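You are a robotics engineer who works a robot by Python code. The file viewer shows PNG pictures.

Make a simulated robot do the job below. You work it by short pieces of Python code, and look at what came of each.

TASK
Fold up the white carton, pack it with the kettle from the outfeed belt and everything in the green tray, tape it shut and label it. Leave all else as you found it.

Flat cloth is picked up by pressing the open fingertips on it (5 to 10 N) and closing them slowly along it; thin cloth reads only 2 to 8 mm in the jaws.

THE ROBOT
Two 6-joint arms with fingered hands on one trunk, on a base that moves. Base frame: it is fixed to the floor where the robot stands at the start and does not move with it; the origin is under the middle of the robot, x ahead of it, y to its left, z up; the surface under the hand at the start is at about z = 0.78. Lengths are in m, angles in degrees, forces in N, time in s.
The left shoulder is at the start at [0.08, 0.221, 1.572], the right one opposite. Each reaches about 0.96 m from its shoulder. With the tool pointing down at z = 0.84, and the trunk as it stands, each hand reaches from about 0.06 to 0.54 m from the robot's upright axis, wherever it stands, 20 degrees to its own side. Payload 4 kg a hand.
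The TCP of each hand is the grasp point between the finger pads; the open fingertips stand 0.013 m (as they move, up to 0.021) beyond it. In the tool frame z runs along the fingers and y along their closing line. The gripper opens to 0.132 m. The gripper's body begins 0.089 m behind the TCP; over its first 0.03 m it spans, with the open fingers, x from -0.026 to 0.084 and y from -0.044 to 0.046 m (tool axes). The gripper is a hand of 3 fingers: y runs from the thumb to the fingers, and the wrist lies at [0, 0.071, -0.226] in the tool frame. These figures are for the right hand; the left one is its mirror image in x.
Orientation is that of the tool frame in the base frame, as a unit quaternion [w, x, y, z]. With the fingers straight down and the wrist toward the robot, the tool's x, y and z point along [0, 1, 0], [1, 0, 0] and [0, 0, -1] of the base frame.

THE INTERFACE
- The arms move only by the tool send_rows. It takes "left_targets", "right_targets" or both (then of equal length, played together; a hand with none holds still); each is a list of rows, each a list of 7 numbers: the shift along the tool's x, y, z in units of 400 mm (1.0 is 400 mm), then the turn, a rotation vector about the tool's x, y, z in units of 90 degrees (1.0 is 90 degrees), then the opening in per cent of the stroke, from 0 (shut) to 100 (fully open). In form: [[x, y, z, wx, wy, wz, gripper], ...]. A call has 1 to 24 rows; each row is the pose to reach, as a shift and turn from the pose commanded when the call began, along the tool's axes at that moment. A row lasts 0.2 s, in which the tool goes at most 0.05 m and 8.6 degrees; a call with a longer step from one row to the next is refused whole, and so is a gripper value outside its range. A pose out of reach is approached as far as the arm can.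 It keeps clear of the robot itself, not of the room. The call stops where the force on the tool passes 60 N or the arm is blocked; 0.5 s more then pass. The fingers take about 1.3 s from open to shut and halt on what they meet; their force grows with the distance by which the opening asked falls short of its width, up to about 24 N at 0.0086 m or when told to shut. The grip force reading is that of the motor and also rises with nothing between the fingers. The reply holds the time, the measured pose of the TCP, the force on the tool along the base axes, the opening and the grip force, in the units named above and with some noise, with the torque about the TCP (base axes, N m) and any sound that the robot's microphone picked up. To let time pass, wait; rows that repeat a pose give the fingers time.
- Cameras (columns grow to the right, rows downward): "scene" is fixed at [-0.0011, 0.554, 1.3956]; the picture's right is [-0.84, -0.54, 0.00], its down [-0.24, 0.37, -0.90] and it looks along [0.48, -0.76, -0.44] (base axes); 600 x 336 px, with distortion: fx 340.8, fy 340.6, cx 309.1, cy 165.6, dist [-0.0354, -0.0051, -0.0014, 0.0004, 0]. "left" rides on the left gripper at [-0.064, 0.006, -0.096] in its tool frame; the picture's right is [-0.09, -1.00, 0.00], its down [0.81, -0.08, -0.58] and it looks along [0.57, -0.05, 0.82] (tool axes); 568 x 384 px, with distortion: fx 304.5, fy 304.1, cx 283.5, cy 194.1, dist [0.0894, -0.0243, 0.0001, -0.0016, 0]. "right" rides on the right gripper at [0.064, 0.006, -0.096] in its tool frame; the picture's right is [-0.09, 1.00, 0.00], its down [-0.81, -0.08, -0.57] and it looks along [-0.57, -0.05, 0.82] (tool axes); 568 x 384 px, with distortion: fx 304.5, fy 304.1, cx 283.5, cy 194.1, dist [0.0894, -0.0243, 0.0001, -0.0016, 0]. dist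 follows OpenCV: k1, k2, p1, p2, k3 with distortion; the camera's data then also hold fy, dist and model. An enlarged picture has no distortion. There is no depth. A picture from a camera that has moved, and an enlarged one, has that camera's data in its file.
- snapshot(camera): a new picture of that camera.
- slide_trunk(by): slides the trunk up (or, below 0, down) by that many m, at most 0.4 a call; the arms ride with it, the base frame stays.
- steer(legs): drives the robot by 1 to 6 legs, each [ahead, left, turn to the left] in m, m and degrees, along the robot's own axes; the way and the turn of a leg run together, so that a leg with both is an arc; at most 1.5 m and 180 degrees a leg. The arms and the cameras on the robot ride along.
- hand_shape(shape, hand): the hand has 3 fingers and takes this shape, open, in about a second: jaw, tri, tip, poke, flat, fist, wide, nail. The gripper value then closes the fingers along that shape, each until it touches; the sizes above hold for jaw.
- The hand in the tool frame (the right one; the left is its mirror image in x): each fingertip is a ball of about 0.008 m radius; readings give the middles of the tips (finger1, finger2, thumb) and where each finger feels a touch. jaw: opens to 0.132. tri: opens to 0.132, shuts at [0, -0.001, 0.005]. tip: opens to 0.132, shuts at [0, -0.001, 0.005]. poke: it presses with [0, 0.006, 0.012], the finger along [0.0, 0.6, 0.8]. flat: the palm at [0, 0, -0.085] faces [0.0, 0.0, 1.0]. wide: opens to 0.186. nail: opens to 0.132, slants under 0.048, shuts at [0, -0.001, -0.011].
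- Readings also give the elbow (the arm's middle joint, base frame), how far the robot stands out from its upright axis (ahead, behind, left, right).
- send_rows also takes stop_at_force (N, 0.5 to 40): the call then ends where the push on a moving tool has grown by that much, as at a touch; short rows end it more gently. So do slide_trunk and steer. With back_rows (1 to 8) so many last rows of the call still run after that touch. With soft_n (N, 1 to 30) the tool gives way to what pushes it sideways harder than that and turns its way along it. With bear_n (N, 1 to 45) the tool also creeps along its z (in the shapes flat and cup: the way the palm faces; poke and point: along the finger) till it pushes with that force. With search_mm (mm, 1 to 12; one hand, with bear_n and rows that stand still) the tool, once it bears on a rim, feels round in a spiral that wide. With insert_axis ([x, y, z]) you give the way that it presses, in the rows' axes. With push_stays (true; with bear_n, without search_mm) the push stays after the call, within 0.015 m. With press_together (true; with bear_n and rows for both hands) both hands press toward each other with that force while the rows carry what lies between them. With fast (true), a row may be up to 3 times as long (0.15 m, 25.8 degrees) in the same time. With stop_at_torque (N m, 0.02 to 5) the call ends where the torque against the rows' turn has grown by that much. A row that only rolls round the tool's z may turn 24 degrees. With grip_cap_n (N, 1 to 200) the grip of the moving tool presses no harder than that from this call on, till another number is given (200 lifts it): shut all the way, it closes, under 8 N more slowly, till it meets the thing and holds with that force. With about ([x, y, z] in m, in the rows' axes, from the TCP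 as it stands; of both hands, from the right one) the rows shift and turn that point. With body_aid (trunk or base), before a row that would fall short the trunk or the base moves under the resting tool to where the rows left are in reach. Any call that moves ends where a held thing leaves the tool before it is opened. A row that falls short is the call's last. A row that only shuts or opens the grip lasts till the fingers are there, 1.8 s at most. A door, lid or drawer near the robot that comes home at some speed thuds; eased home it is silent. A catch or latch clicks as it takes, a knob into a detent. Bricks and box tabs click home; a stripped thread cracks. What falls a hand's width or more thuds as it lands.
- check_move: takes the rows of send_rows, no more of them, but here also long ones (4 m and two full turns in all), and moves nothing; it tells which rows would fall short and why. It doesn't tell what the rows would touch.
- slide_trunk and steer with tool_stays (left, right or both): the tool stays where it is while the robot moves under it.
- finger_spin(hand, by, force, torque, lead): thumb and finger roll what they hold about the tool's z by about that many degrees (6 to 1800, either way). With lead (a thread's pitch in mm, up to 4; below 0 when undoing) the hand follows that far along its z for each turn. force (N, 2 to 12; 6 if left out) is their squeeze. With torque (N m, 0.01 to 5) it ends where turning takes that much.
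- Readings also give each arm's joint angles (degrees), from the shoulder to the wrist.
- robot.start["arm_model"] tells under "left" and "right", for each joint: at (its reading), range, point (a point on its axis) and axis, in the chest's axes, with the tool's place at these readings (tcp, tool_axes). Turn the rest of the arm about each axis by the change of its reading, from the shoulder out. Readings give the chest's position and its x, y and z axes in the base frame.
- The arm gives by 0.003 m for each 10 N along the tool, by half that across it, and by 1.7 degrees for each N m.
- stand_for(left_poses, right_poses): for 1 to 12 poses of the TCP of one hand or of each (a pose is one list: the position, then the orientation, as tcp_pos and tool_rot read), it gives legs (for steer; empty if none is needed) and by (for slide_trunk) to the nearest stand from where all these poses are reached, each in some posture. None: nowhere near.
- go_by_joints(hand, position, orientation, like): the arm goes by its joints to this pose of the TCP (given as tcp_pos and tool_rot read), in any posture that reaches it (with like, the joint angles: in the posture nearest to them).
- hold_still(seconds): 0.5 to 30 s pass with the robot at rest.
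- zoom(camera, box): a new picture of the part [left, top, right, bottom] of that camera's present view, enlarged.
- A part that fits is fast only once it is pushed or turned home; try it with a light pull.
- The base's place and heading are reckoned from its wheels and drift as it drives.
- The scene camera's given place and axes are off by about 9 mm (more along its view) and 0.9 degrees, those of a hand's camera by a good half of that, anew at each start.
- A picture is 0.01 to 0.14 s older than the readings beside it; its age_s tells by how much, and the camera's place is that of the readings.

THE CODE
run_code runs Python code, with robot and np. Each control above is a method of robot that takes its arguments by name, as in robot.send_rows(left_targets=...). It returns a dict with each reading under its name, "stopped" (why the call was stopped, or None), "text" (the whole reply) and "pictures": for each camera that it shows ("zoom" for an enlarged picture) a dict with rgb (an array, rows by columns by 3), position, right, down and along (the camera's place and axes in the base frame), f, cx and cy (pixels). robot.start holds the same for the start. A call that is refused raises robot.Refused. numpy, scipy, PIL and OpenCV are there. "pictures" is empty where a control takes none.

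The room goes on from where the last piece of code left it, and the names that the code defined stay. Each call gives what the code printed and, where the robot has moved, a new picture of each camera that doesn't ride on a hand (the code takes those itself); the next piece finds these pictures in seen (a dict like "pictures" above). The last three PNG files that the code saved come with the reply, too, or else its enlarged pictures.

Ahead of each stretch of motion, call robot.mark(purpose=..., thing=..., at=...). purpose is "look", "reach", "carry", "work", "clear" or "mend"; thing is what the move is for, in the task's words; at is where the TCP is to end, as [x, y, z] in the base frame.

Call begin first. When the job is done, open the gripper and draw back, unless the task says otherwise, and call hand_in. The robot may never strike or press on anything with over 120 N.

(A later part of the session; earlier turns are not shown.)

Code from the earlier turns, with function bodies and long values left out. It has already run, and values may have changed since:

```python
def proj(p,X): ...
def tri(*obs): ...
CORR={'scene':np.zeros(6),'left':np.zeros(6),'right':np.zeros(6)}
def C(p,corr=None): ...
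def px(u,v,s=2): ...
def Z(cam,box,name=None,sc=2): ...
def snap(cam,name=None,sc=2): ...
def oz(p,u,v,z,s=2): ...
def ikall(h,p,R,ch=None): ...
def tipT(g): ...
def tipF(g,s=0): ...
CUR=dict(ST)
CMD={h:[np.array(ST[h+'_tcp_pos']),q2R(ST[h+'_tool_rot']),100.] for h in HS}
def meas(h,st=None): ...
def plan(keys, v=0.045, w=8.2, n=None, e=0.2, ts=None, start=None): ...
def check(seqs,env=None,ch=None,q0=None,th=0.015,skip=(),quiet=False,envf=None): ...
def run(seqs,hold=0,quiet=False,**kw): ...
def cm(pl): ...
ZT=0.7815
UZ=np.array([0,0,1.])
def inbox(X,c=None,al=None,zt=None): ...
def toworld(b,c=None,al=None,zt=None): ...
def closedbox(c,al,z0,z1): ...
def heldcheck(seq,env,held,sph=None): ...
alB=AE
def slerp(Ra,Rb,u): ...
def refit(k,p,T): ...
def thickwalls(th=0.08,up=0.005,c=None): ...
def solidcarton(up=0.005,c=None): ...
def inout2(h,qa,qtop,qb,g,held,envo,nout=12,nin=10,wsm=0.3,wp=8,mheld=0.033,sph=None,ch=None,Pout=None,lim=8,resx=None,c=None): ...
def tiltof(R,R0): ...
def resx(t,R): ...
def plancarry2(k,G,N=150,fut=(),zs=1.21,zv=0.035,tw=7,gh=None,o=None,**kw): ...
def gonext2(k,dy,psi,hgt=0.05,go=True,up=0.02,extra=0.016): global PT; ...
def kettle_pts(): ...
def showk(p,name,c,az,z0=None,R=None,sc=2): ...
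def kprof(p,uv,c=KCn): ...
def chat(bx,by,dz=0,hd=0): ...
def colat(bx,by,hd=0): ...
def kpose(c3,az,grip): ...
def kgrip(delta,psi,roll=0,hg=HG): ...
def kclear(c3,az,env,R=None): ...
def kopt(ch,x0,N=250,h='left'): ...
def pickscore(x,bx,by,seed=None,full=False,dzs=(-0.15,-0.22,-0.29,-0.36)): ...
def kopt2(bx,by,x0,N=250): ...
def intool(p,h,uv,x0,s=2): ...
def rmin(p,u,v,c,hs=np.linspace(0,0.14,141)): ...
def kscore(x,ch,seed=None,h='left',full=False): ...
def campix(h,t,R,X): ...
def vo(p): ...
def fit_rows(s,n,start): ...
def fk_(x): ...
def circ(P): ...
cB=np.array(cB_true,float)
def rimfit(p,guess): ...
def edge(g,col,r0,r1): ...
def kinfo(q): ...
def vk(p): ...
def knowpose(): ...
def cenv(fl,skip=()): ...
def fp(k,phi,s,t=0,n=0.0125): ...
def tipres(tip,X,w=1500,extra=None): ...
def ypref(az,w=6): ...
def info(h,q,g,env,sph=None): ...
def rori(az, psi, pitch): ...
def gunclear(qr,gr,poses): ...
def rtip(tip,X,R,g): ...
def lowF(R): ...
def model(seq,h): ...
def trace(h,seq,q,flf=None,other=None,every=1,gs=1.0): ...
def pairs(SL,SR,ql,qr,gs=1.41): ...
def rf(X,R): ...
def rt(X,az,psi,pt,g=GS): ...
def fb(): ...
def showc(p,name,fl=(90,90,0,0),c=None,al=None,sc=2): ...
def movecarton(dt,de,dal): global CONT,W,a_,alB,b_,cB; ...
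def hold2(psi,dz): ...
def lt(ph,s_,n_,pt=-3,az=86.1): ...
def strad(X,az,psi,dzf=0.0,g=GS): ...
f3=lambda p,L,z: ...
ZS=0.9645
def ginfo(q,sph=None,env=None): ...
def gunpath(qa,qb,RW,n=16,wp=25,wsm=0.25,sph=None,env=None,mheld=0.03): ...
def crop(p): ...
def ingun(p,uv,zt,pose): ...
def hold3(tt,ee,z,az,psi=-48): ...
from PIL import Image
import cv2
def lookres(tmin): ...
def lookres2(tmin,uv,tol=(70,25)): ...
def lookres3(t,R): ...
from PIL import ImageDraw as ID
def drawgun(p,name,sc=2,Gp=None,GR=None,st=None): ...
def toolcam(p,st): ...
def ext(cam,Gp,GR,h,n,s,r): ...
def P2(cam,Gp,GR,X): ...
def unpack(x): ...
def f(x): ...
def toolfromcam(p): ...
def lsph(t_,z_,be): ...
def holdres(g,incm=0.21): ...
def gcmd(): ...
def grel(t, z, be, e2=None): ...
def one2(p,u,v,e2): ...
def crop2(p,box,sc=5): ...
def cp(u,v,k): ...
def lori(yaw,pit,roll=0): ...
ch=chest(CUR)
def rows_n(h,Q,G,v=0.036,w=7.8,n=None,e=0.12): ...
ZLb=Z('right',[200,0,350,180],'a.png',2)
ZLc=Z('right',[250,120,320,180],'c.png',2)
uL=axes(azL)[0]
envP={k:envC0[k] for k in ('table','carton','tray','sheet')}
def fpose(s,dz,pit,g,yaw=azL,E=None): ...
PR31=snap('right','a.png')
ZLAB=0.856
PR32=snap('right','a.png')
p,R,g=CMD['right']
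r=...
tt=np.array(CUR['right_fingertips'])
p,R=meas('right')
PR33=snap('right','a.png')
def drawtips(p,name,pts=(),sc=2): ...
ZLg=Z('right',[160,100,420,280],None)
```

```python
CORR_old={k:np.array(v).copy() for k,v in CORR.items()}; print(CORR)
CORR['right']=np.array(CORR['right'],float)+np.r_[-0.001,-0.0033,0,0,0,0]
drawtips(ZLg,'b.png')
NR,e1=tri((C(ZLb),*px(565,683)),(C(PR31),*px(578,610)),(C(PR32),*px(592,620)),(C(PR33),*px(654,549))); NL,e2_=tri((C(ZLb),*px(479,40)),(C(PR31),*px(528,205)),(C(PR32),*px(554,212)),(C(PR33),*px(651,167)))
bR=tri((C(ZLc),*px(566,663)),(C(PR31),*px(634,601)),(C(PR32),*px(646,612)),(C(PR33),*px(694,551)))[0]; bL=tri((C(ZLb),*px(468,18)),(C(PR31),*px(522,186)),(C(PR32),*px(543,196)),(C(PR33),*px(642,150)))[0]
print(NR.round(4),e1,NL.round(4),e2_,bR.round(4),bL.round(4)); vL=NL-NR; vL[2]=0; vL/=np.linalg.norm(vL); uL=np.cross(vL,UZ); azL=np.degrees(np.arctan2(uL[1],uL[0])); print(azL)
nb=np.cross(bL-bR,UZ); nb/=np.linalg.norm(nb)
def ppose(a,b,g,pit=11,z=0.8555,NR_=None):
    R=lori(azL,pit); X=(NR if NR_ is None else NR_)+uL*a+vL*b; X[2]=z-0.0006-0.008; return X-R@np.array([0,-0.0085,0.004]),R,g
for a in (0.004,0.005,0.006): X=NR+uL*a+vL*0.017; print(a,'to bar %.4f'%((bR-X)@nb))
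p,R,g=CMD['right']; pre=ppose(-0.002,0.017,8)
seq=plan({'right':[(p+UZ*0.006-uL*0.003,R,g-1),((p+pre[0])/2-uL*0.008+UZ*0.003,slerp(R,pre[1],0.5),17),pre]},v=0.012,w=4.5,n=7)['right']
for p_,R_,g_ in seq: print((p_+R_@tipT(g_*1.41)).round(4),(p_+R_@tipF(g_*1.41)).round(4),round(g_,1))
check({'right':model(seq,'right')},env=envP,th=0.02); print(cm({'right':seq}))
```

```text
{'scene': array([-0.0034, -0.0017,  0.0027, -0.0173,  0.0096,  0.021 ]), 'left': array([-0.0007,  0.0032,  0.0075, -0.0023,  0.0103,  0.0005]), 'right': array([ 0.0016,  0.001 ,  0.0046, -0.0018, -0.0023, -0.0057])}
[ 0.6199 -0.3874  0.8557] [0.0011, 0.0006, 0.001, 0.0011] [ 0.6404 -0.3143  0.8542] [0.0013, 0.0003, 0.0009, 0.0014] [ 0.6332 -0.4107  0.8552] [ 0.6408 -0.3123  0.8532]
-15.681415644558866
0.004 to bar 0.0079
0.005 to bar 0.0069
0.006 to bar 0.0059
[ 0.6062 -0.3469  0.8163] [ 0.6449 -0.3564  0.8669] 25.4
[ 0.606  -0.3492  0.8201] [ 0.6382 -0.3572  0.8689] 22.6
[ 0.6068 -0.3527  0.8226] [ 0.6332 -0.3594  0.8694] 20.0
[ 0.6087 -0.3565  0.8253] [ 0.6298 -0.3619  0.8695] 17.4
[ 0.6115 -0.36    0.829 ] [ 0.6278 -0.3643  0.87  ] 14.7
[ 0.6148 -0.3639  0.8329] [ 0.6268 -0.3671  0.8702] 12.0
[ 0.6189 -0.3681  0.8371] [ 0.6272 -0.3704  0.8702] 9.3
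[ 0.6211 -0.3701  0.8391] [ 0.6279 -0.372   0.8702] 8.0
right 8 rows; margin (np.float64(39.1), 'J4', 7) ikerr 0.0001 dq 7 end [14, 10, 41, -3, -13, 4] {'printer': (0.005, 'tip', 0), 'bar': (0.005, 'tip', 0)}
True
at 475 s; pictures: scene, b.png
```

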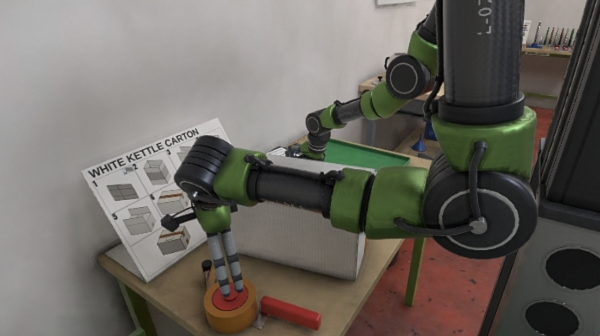

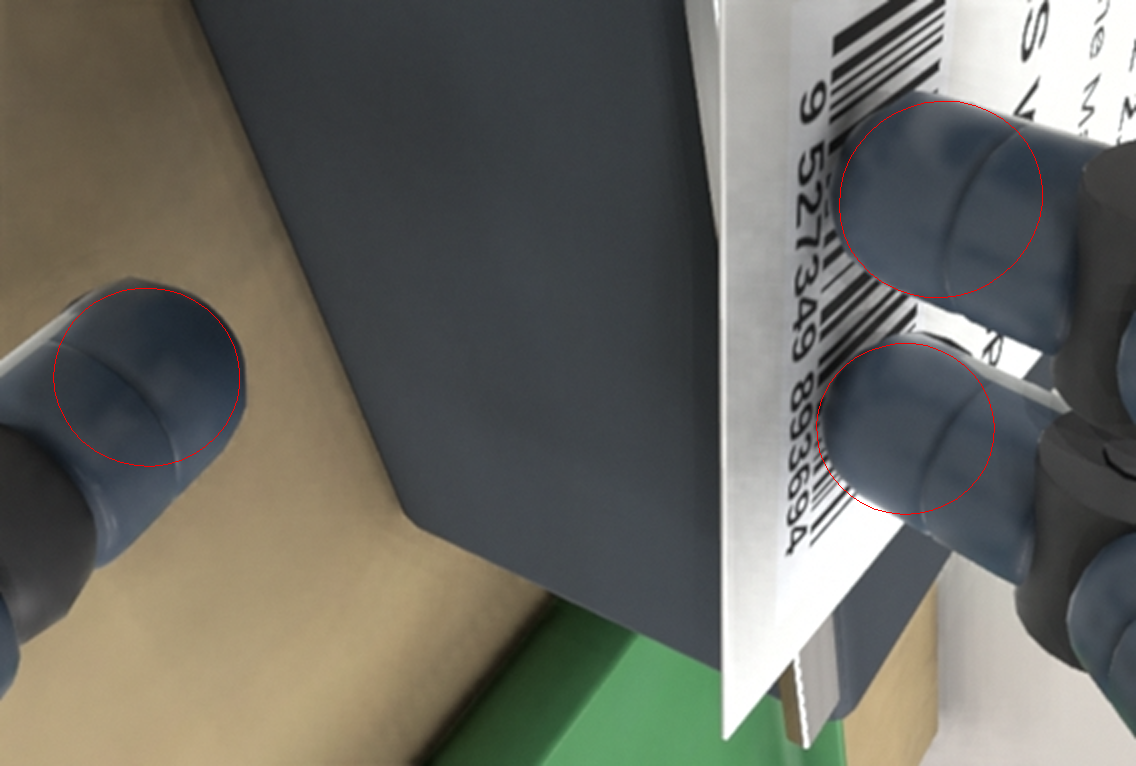

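```python
PIT=13
pre=ppose(-0.002,0.017,8,PIT)
seq=plan({'right':[(p+UZ*0.006-uL*0.003,R,g-1),((p+pre[0])/2-uL*0.008+UZ*0.003,slerp(R,pre[1],0.5),17),pre]},v=0.012,w=4.5,n=7)['right']
robot.mark(purpose='reach',thing='label',at=[round(float(x),3) for x in ppose(0.005,0.017,0,PIT)[0]])
CUR.pop('heard',None); r=run({'right':seq})
tt=np.array(CUR['right_fingertips']); p,R=meas('right'); print(tt,(p+tt@R.T).round(4))
PR34=snap('right','a.png'); ZLh=Z('right',[220,100,380,240],None)
drawtips(ZLh,'b.png',[[NL,NR,NR+uL*0.03],[bL,bR]])
```

```text
>> stops so far: 1, the hardest at 62 N
t 477.2
r tcp [ 0.6213 -0.3708  0.8567] err [ 0.7 -0.8  0.6] 0.3 deg F [-1.1, -0.7, 1.0] T [-0.01, 0.02, 0.03] w 0.0146 gf 0.0 q [15, 9, 46, -1, -18, 2]
[[ 0.012   0.0128  0.0039]
 [-0.0125  0.0125  0.0041]
 [ 0.0002 -0.0126  0.0024]] [[ 0.631  -0.361   0.8683]
 [ 0.6246 -0.3847  0.8679]
 [ 0.6208 -0.3704  0.8439]]
at 477 s; pictures: scene, a.png, b.png
```

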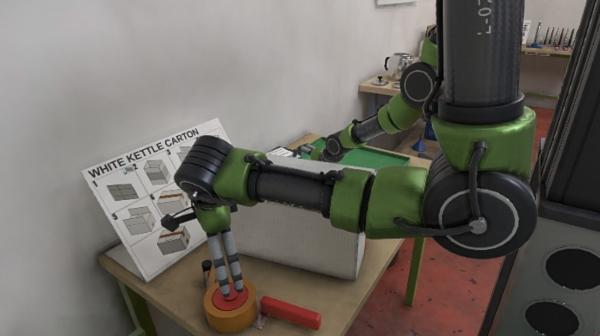

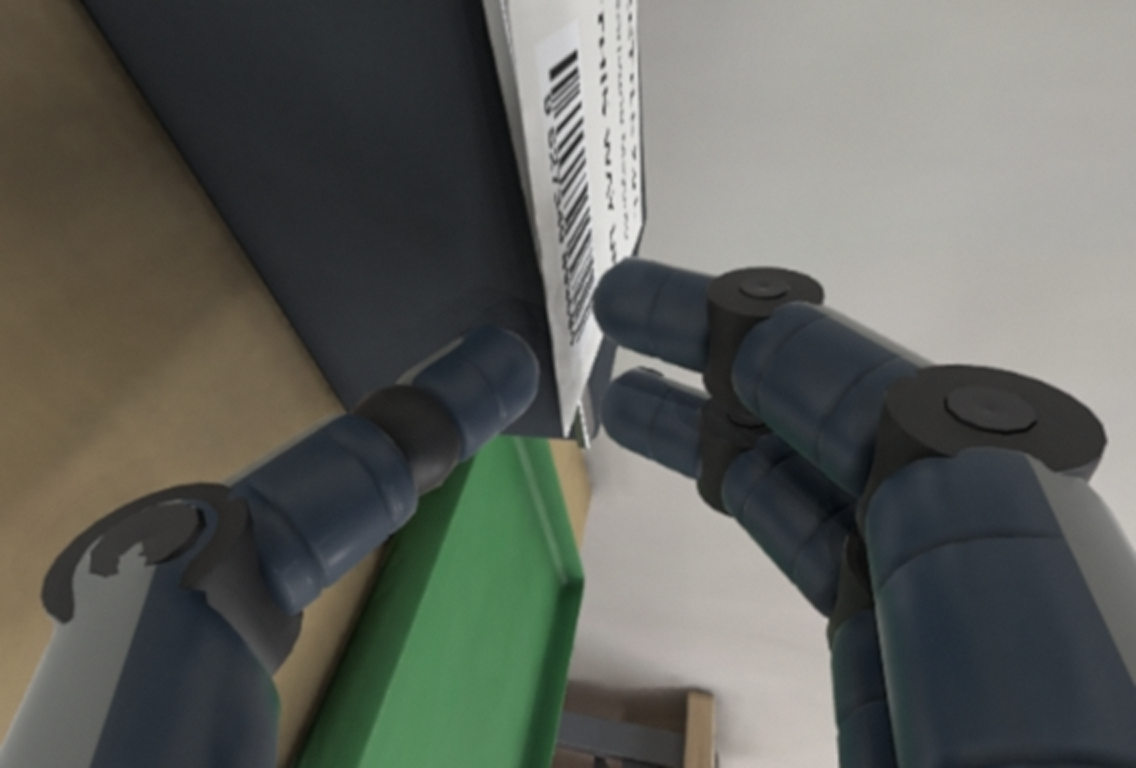

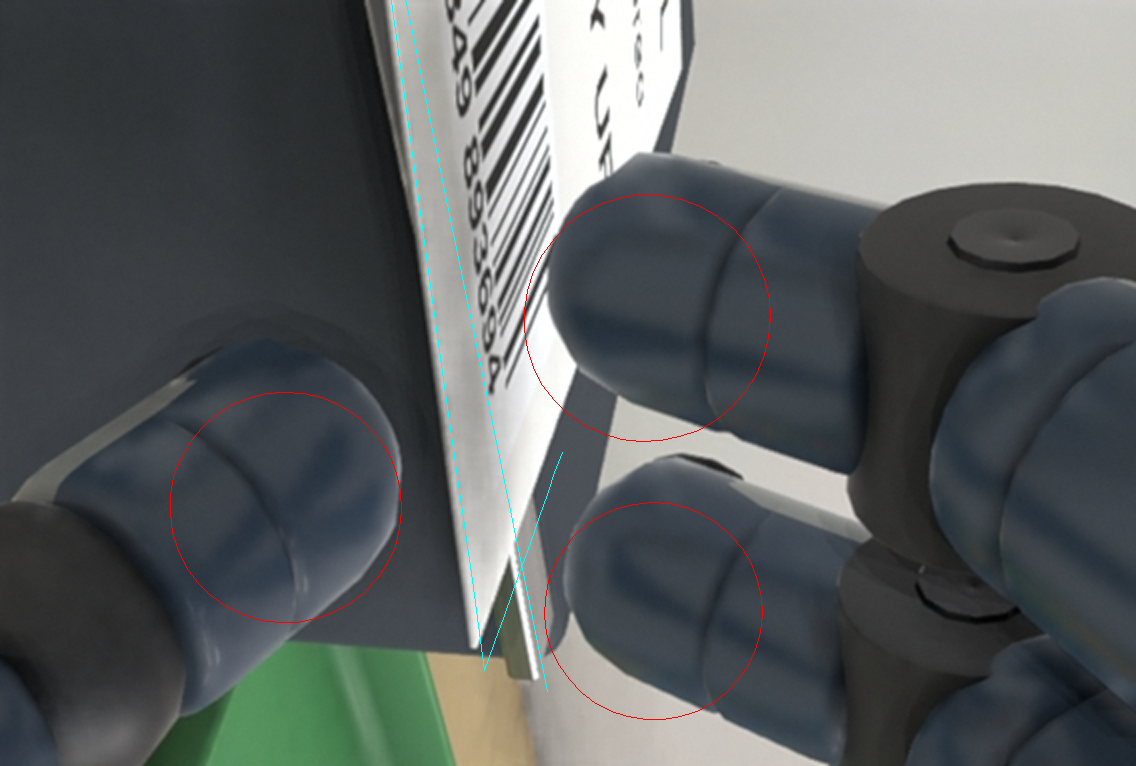

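```python
p,R,g=CMD['right']; CUR.pop('heard',None)
r=run({'right':[(p+uL*a-UZ*d,R,g) for a,d in ((0.003,0.0005),(0.0055,0.001),(0.007,0.001),(0.0075,0.001))]},stop_at_force=1.5)
ZLi=Z('right',[220,100,380,240],'b.png',2)
if not r['stopped']:
    p,R,g=CMD['right']; r=run({'right':[(p,R,0),(p,R,0)]},grip_cap_n=8)
    print(CUR['right_fingertips'],CUR.get('right_touch'))
PR35=snap('right','a.png'); ZLj=Z('right',[220,100,380,240],'c.png',2)
```

```text
>> stops so far: 1, the hardest at 62 N
t 478.3
r tcp [ 0.6282 -0.3717  0.8558] err [0.4 0.3 0.7] 0.3 deg F [0.1, 0.9, -0.1] T [-0.02, -0.02, 0.01] w 0.0148 gf 0.1 q [14, 11, 43, -1, -17, 2]
  >> left_mean force: [-0.23, -0.07, -0.1]
  >> right_mean force: [0.1, 0.01, -0.05]
  >> right_touch: [[0.0122, 0.0014, 0.006], [-0.012, 0.0008, 0.0055], [0.0004, -0.0015, 0.0016]]
  >> stops so far: 1, the hardest at 62 N
t 479.7
r tcp [ 0.6284 -0.3717  0.8557] err [0.6 0.3 0.6] 0.3 deg F [0.1, -0.1, 1.5] T [0.0, -0.04, -0.01] w 0.0006 gf 8.0 q [14, 11, 43, -1, -17, 2]
[[0.0122, 0.0077, 0.0039], [-0.0116, 0.0073, 0.0053], [0.0005, -0.0063, 0.0021]] [[0.0122, 0.0014, 0.006], [-0.012, 0.0008, 0.0055], [0.0004, -0.0015, 0.0016]]
at 480 s; pictures: scene, b.png, a.png, c.png
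```

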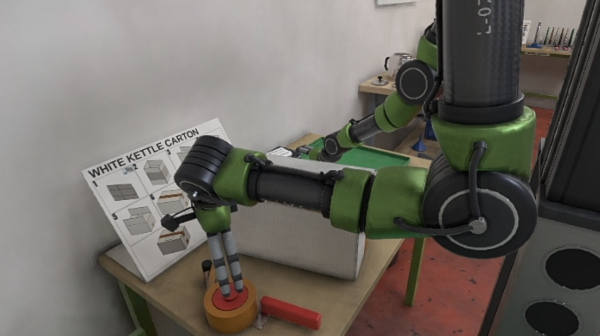

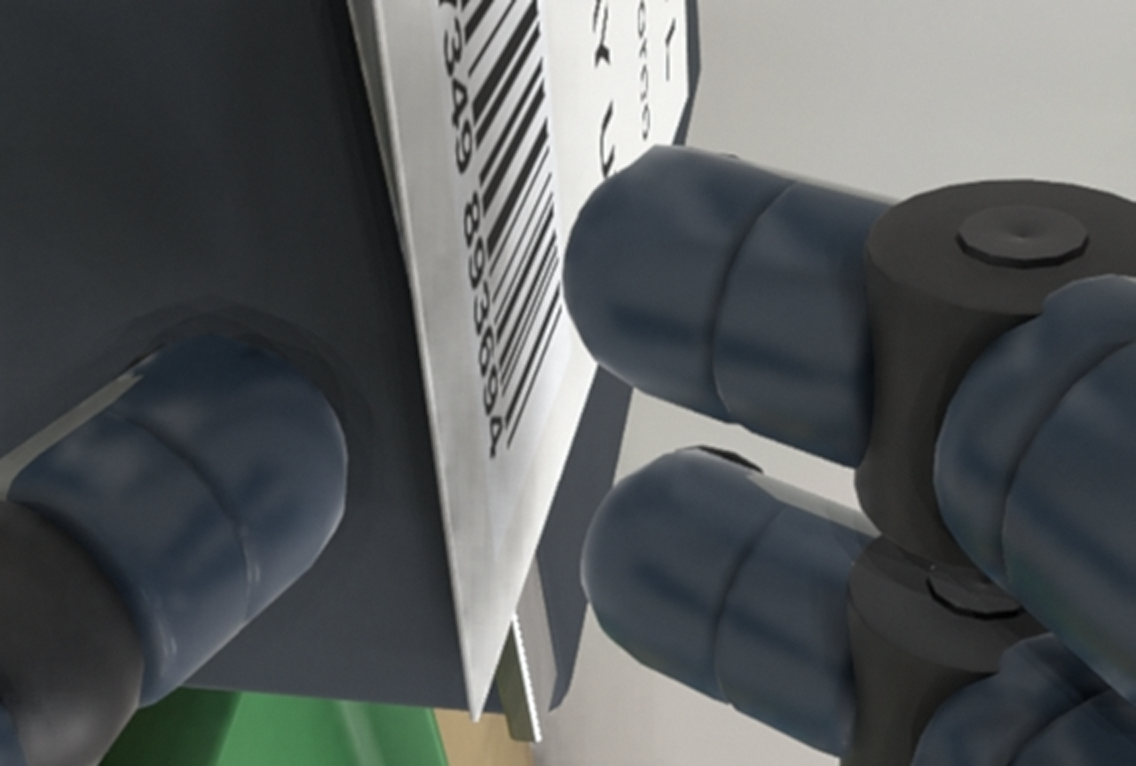

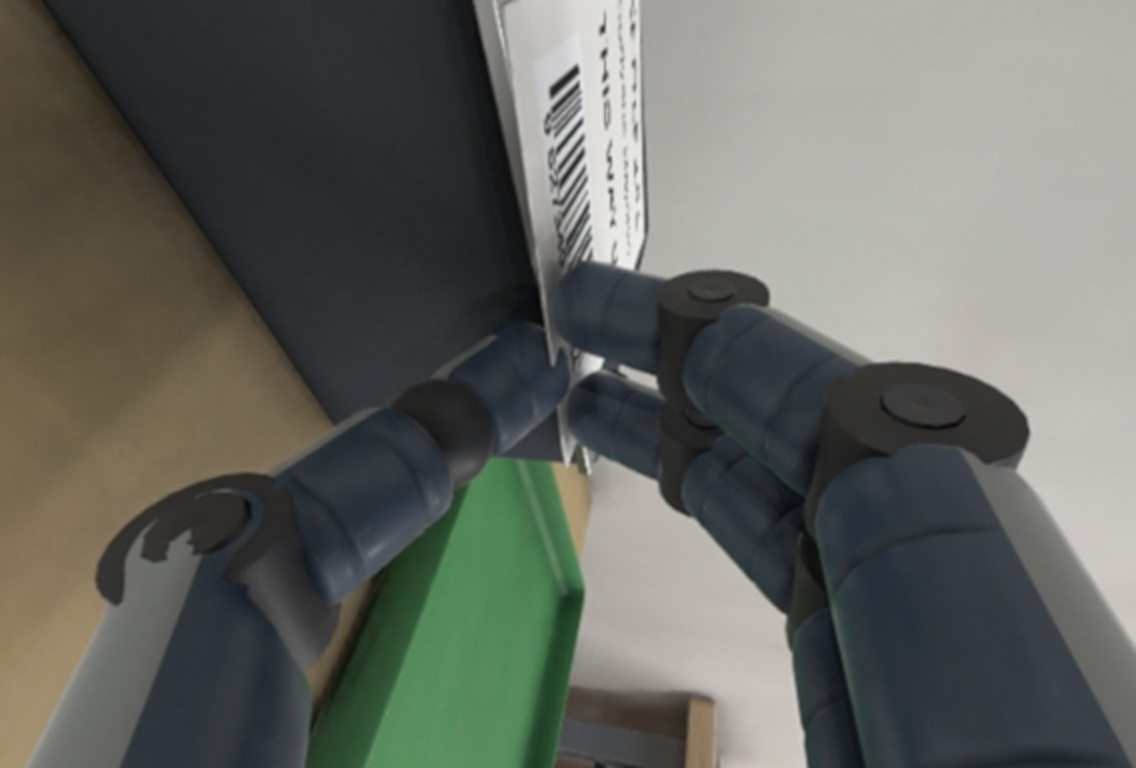

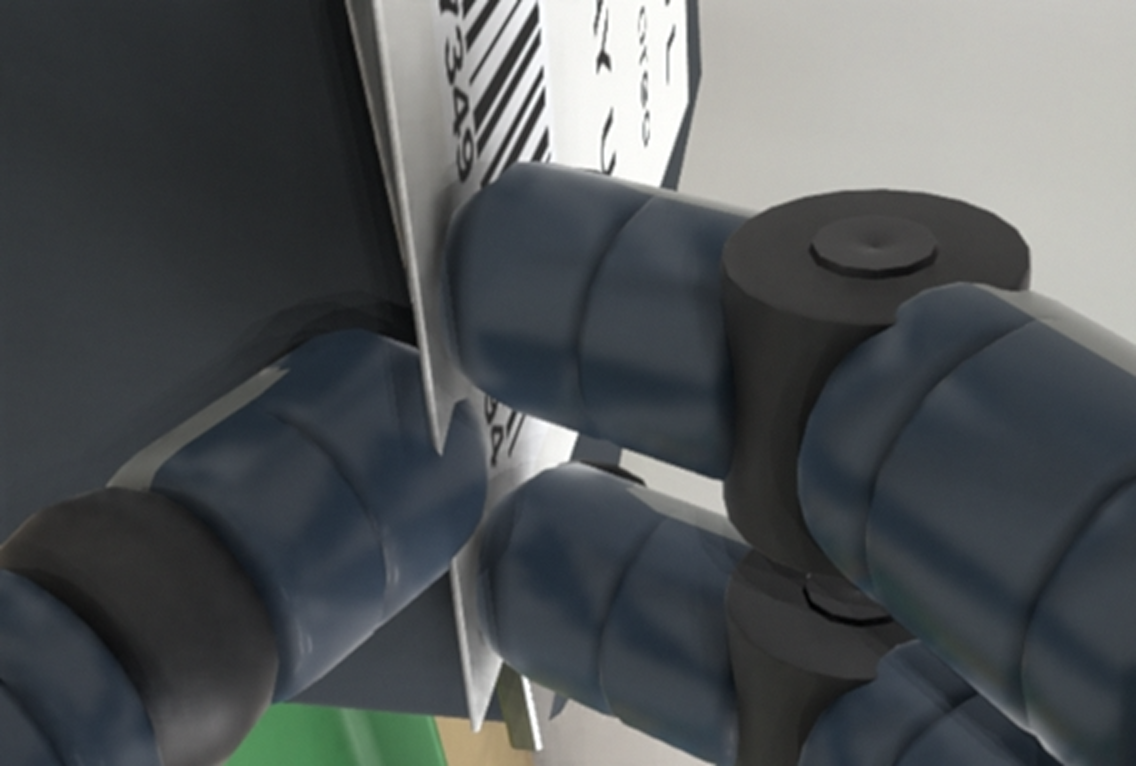

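```python
p,R,g=CMD['right']; CUR.pop('heard',None)
robot.mark(purpose='carry',thing='label',at=[round(float(x),3) for x in toworld([-0.045,-0.08,0.045],zt=ZS)])
r=run({'right':[(p-uL*a+UZ*d,R,0) for a,d in ((0.003,0.001),(0.009,0.003),(0.017,0.006),(0.023,0.009),(0.026,0.011))]})
print(CUR['right_fingertips'],CUR.get('right_touch'))
PR36=snap('right','a.png'); ZLk=Z('right',[220,100,380,240],'c.png',2)
```

```text
>> right_touch: [[0.0122, 0.0007, 0.0046], [-0.0119, 0.0021, 0.0046], [-0.0001, 0.0002, 0.0017]]
  >> stops so far: 1, the hardest at 62 N
t 481.0
r tcp [ 0.6039 -0.3637  0.8687] err [1.1 1.3 2.6] 0.4 deg F [-0.8, -0.8, -0.3] T [0.04, -0.05, 0.0] w 0.0007 gf 8.3 q [14, 4, 54, -1, -21, 2]
[[0.0122, 0.0077, 0.0039], [-0.0117, 0.0068, 0.0044], [0.0005, -0.0063, 0.0021]] [[0.0122, 0.0007, 0.0046], [-0.0119, 0.0021, 0.0046], [-0.0001, 0.0002, 0.0017]]
at 481 s; pictures: scene, a.png, c.png
```

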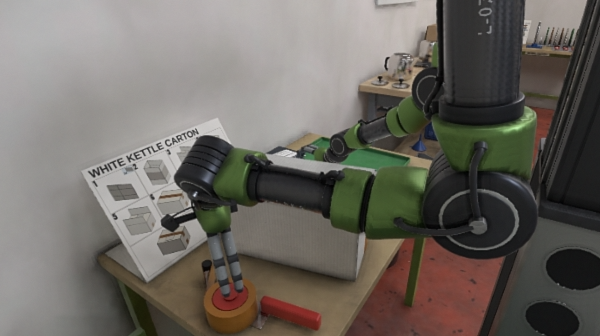

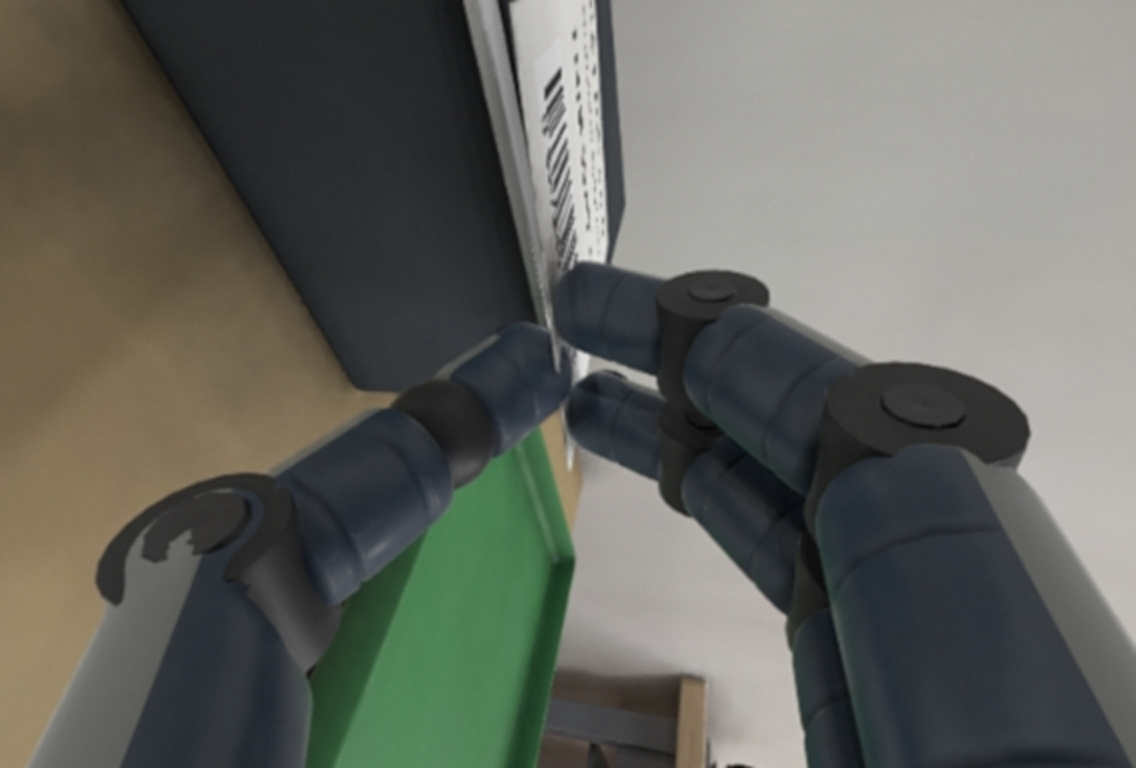

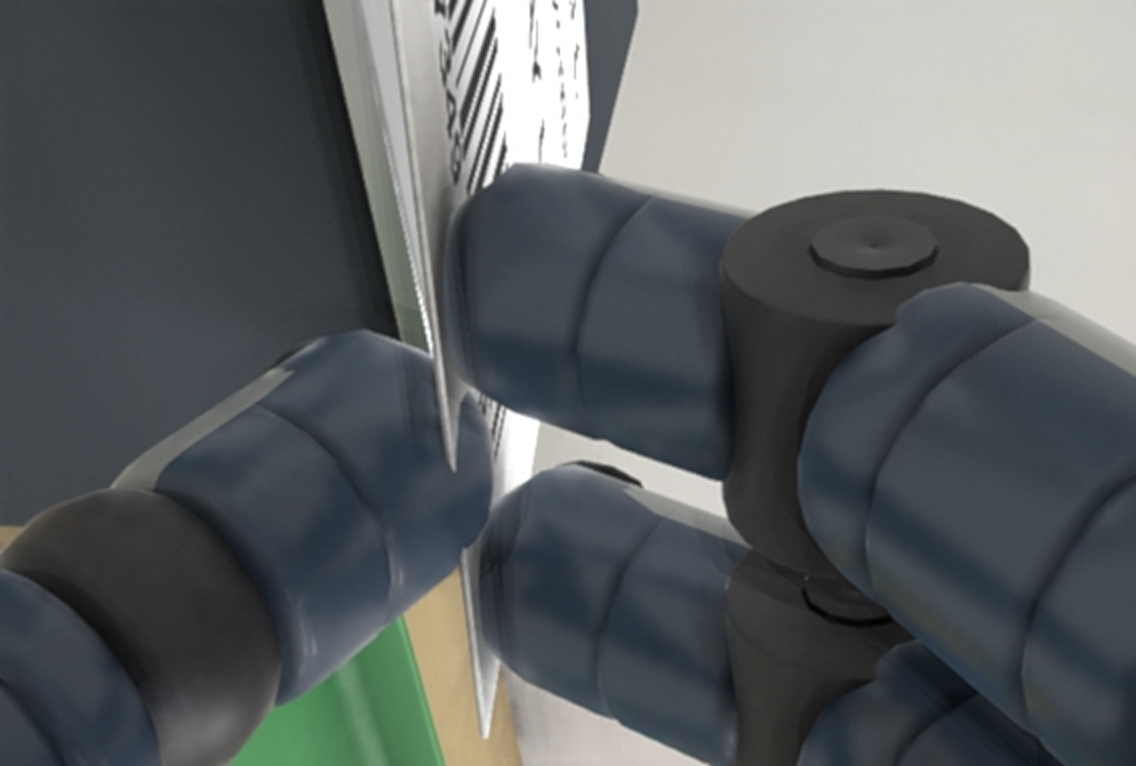

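```python
p,R,g=CMD['right']; CUR.pop('heard',None)
r=run({'right':[(p-uL*a+UZ*d,R,0) for a,d in ((0.0,0.006),(0.0,0.018),(0.001,0.034),(0.002,0.048),(0.003,0.056))]})
print(CUR['right_fingertips'],CUR.get('right_touch'))
PR37=snap('right','a.png'); ZLm=Z('right',[220,100,380,240],'c.png',2); ZSm=Z('scene',[255,125,345,176],'b.png',2)
```

```text
>> right_touch: [[0.0117, 0.0016, 0.0033], [-0.0116, 0.0008, 0.0036], [0.0005, 0.0001, 0.0035]]
  >> stops so far: 1, the hardest at 62 N
t 482.4
r tcp [ 0.6009 -0.3649  0.9236] err [ 1.  -0.7  1.5] 0.4 deg F [0.0, -0.2, -0.5] T [-0.01, -0.01, -0.01] w 0.0008 gf 7.9 q [14, -2, 72, -1, -33, 1]
[[0.0122, 0.0077, 0.0039], [-0.0117, 0.0068, 0.0044], [0.0005, -0.0063, 0.0021]] [[0.0117, 0.0016, 0.0033], [-0.0116, 0.0008, 0.0036], [0.0005, 0.0001, 0.0035]]
at 482 s; pictures: scene, a.png, c.png, b.png
```

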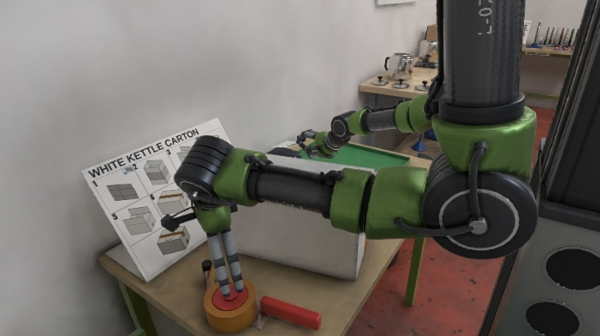

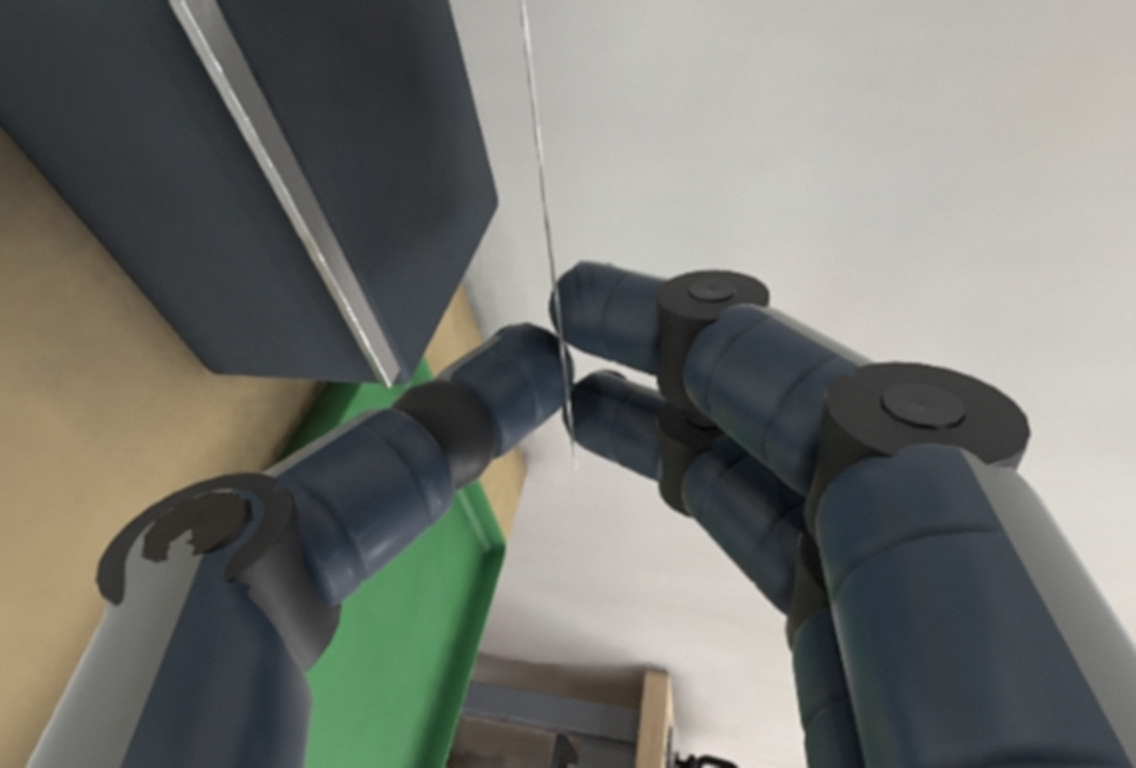

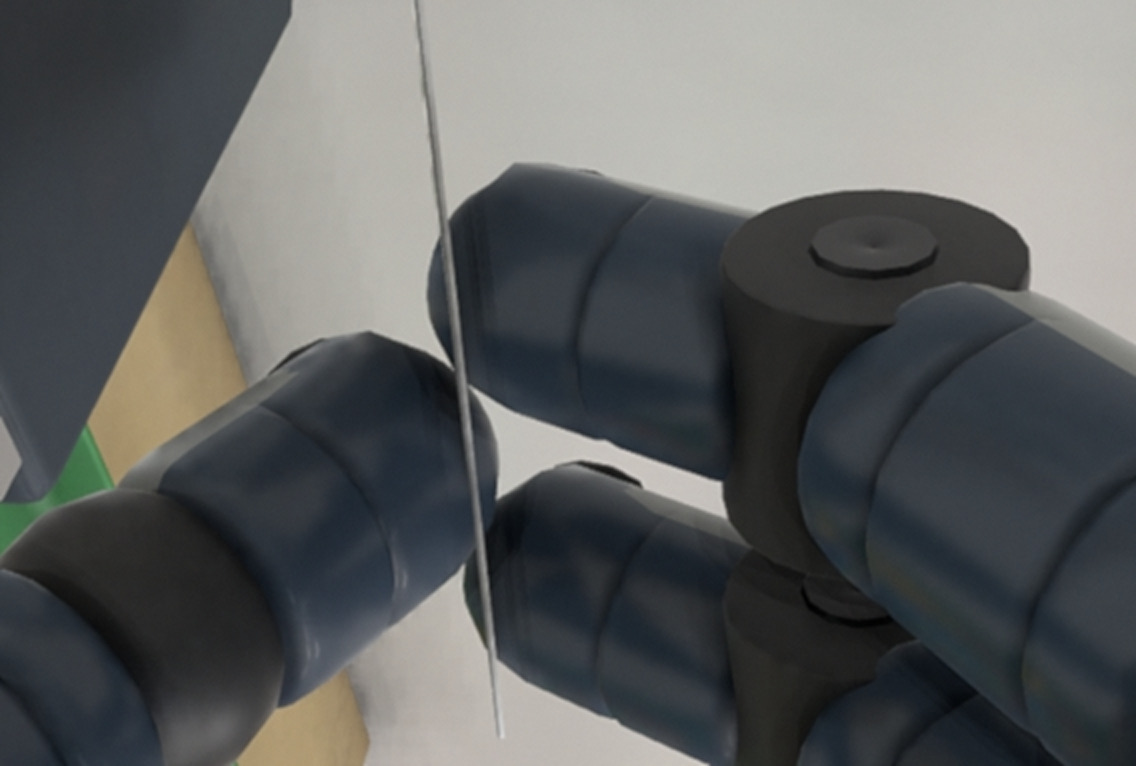

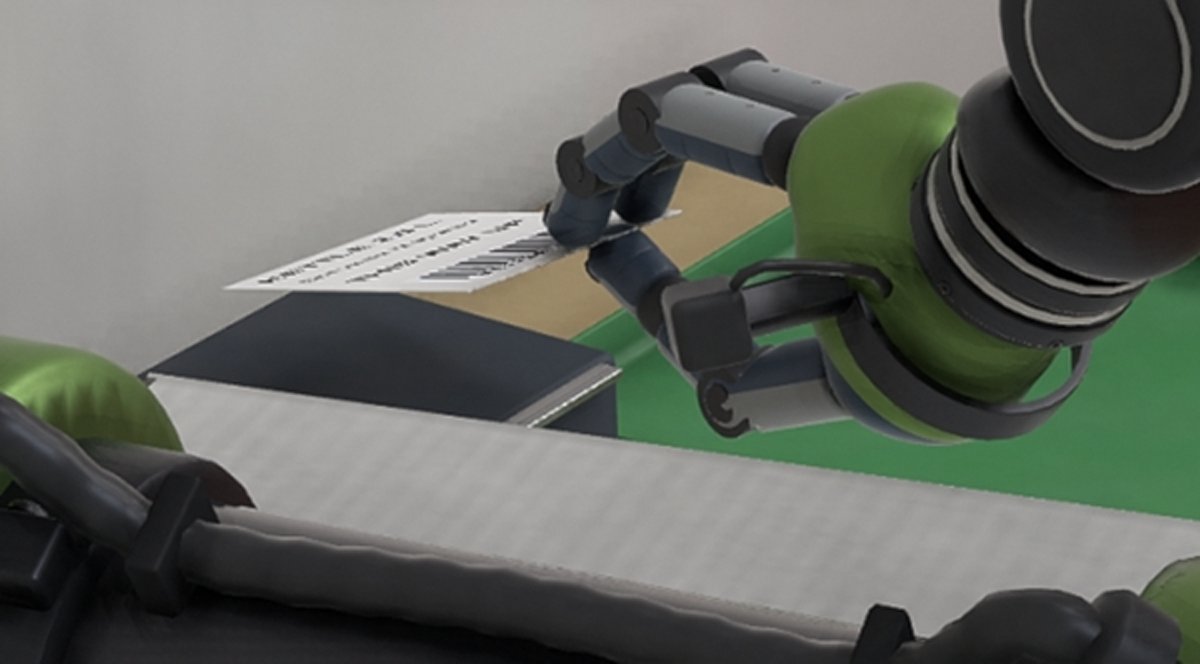

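```python
LABp=np.array([[x,-0.06*z,z-0.001] for x in (-0.018,0.02,0.058) for z in (0,0.056,0.113)]); HL=(LABp,np.full(9,0.001))
envC2=dict(envP); envC2['carton']=closedbox(cB,alB,ZT,0.9655)['carton']
def lplace(t,z,pit,e2=-0.083,g=0): return toworld([t,e2,z],zt=0.9655),lori(alB,pit),g
p,R,g=CMD['right']
way=[(np.array([0.575,-0.345,0.995]),lori(-11,15),0),(np.array([0.49,-0.265,1.05]),lori(1,19),0),lplace(-0.038,0.078,24)]
seq=plan({'right':way},v=0.028,w=4,n=12)['right']; print(len(seq))
check({'right':seq},env=envC2,th=0.05); heldcheck(seq,envC2,HL); print(cm({'right':seq}))
for t_,z_,pit in ((-0.0435,0.052,24),(-0.049,0.040,24),(-0.049,0.040,28),(-0.051,0.034,30)):
    p_,R_,_=lplace(t_,z_,pit); q=ikall('right',p_,R_,ch)[0]; print(info('right',q,0,envC2),'|',info('right',q,20,envC2)[-42:],inbox(p_+LABp[[0,2,8]]@R_.T,zt=0.9655).round(3).tolist())
```

```text
16
right 16 rows; margin (np.float64(21.8), 'J4', 15) ikerr 0.0002 dq 7 end [-7, -38, 125, 2, -62, -6] {'carton': (0.049, 'thumb', 15)}
held {'table': (0.116, 0), 'carton': (0.025, 15), 'tray': (0.114, 0), 'sheet': (0.136, 5), 'printer': (0.044, 0), 'bar': (0.06, 0)}
True
[-0.044 -0.084  0.055] q [-7, -38, 121, 3, -57, -6] az -0 ypitch 66 psi 0 | carton thumb 0.024 | tip carton 0.035 |  0 | carton thumb 0.020 | tip carton 0.023 [[-0.044, -0.101, 0.052], [0.056, -0.101, 0.0], [0.056, -0.025, 0.0]]
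[-0.05  -0.084  0.043] q [-7, -38, 119, 3, -55, -7] az -0 ypitch 66 psi 0 | carton thumb 0.012 | tip carton 0.023 |  0 | carton thumb 0.008 | tip carton 0.011 [[-0.05, -0.101, 0.04], [0.051, -0.101, -0.012], [0.051, -0.025, -0.012]]
[-0.05  -0.084  0.043] q [-7, -37, 121, 2, -62, -6] az -0 ypitch 62 psi 0 | carton thumb 0.016 | tip carton 0.023 |  0 | carton thumb 0.012 | tip carton 0.011 [[-0.05, -0.101, 0.04], [0.047, -0.101, -0.019], [0.047, -0.025, -0.019]]
[-0.052 -0.084  0.037] q [-7, -36, 120, 2, -64, -6] az -0 ypitch 60 psi 0 | carton thumb 0.012 | tip carton 0.017 |  0 | carton thumb 0.007 | tip carton 0.006 [[-0.052, -0.101, 0.034], [0.043, -0.101, -0.028], [0.043, -0.025, -0.028]]
at 482 s; pictures: scene
```

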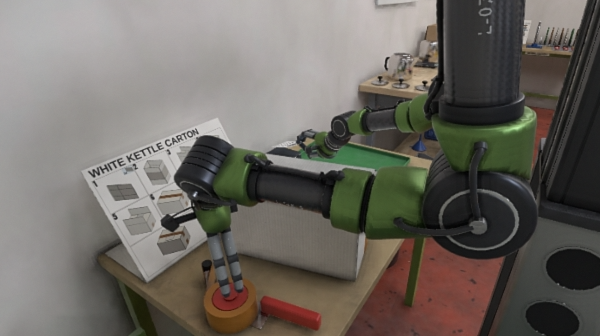

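```python
CUR.pop('heard',None); r=run({'right':seq})
print(CUR['right_fingertips'],CUR.get('right_touch'))
PR38=snap('right',None); ZSn=Z('scene',[230,120,390,210],'b.png',2); ZLn=Z('right',[220,100,380,240],'c.png',1)
def tw(t,e,z=0): return toworld([t,e,z],zt=0.9655)
drawtips(PR38,'a.png',[[tw(-0.057,-0.025),tw(0.057,-0.025),tw(0.057,-0.101),tw(-0.057,-0.101),tw(-0.057,-0.025)],[tw(-0.1,-0.1168),tw(0.1665,-0.1168),tw(0.1665,0.05)]])
```

```text
>> right_touch: [[0.0118, 0.0006, 0.0031], [-0.0111, -0.0001, 0.0047], [0.0003, -0.0002, 0.0039]]
  >> stops so far: 1, the hardest at 62 N
t 486.8
r tcp [ 0.3937 -0.1702  1.0449] err [-0.3  0.3  1.4] 0.5 deg F [-1.3, 0.1, 0.4] T [0.02, 0.02, 0.01] w 0.0004 gf 8.3 q [-7, -38, 126, 3, -61, -6]
[[0.0122, 0.0077, 0.0039], [-0.0118, 0.0065, 0.0047], [0.0005, -0.0063, 0.0021]] [[0.0118, 0.0006, 0.0031], [-0.0111, -0.0001, 0.0047], [0.0003, -0.0002, 0.0039]]
at 487 s; pictures: scene, b.png, c.png, a.png
```

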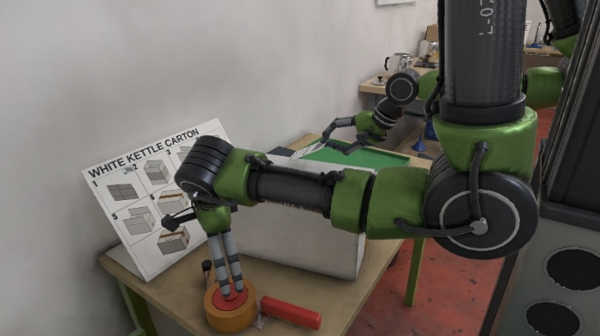

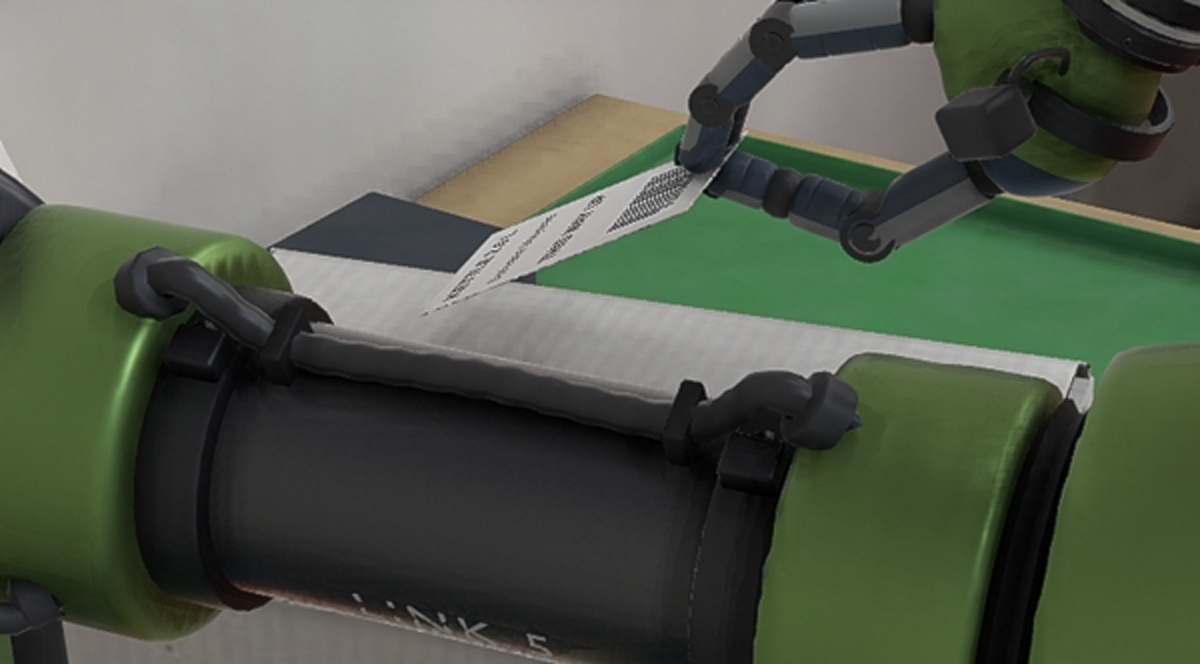

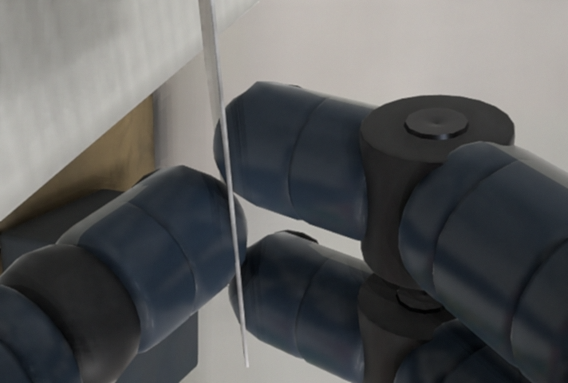

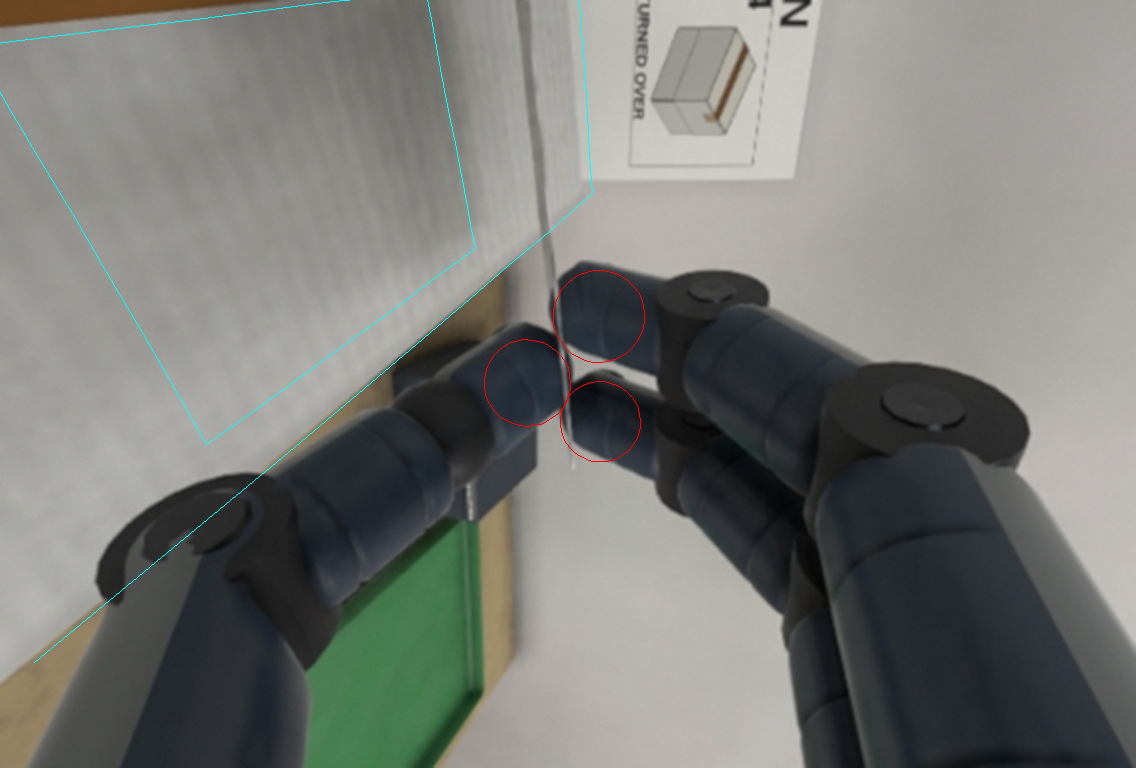

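```python
seq=[lplace(-0.040,0.071,24.3,-0.0825),lplace(-0.042,0.061,24.6,-0.082),lplace(-0.0445,0.052,25,-0.082),lplace(-0.0475,0.045,25.5,-0.082),lplace(-0.0495,0.040,26,-0.082),lplace(-0.0505,0.0375,26,-0.082)]
check({'right':seq},env=envC2,th=0.05); CUR.pop('heard',None); r=run({'right':seq})
print(CUR['right_fingertips'],CUR.get('right_touch'))
PR39=snap('right',None); ZSn=Z('scene',[230,120,390,210],'b.png',2)
TG=[[tw(-0.057,-0.025),tw(0.057,-0.025),tw(0.057,-0.101),tw(-0.057,-0.101),tw(-0.057,-0.025)],[tw(-0.1,-0.1168),tw(0.1665,-0.1168),tw(0.1665,0.05)]]
drawtips(PR39,'a.png',TG)
```

```text
right 6 rows; margin (np.float64(23.0), 'J4', 0) ikerr 0.0001 dq 2 end [-8, -37, 119, 2, -58, -5] {'carton': (0.011, 'thumb', 5)}
  >> right_touch: [[0.0115, 0.0013, 0.0049], [-0.0114, -0.0001, 0.0055], [-0.0001, -0.0011, 0.0019]]
  >> stops so far: 1, the hardest at 62 N
t 488.4
r tcp [ 0.3809 -0.174   1.0049] err [-0.6 -1.8  1.9] 0.2 deg F [-0.1, -0.1, 0.5] T [0.0, -0.06, 0.0] w 0.0 gf 7.7 q [-7, -38, 120, 3, -58, -7]
[[0.0122, 0.0077, 0.0039], [-0.0118, 0.0065, 0.0047], [0.0005, -0.0063, 0.0021]] [[0.0115, 0.0013, 0.0049], [-0.0114, -0.0001, 0.0055], [-0.0001, -0.0011, 0.0019]]
at 488 s; pictures: scene, b.png, a.png
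```

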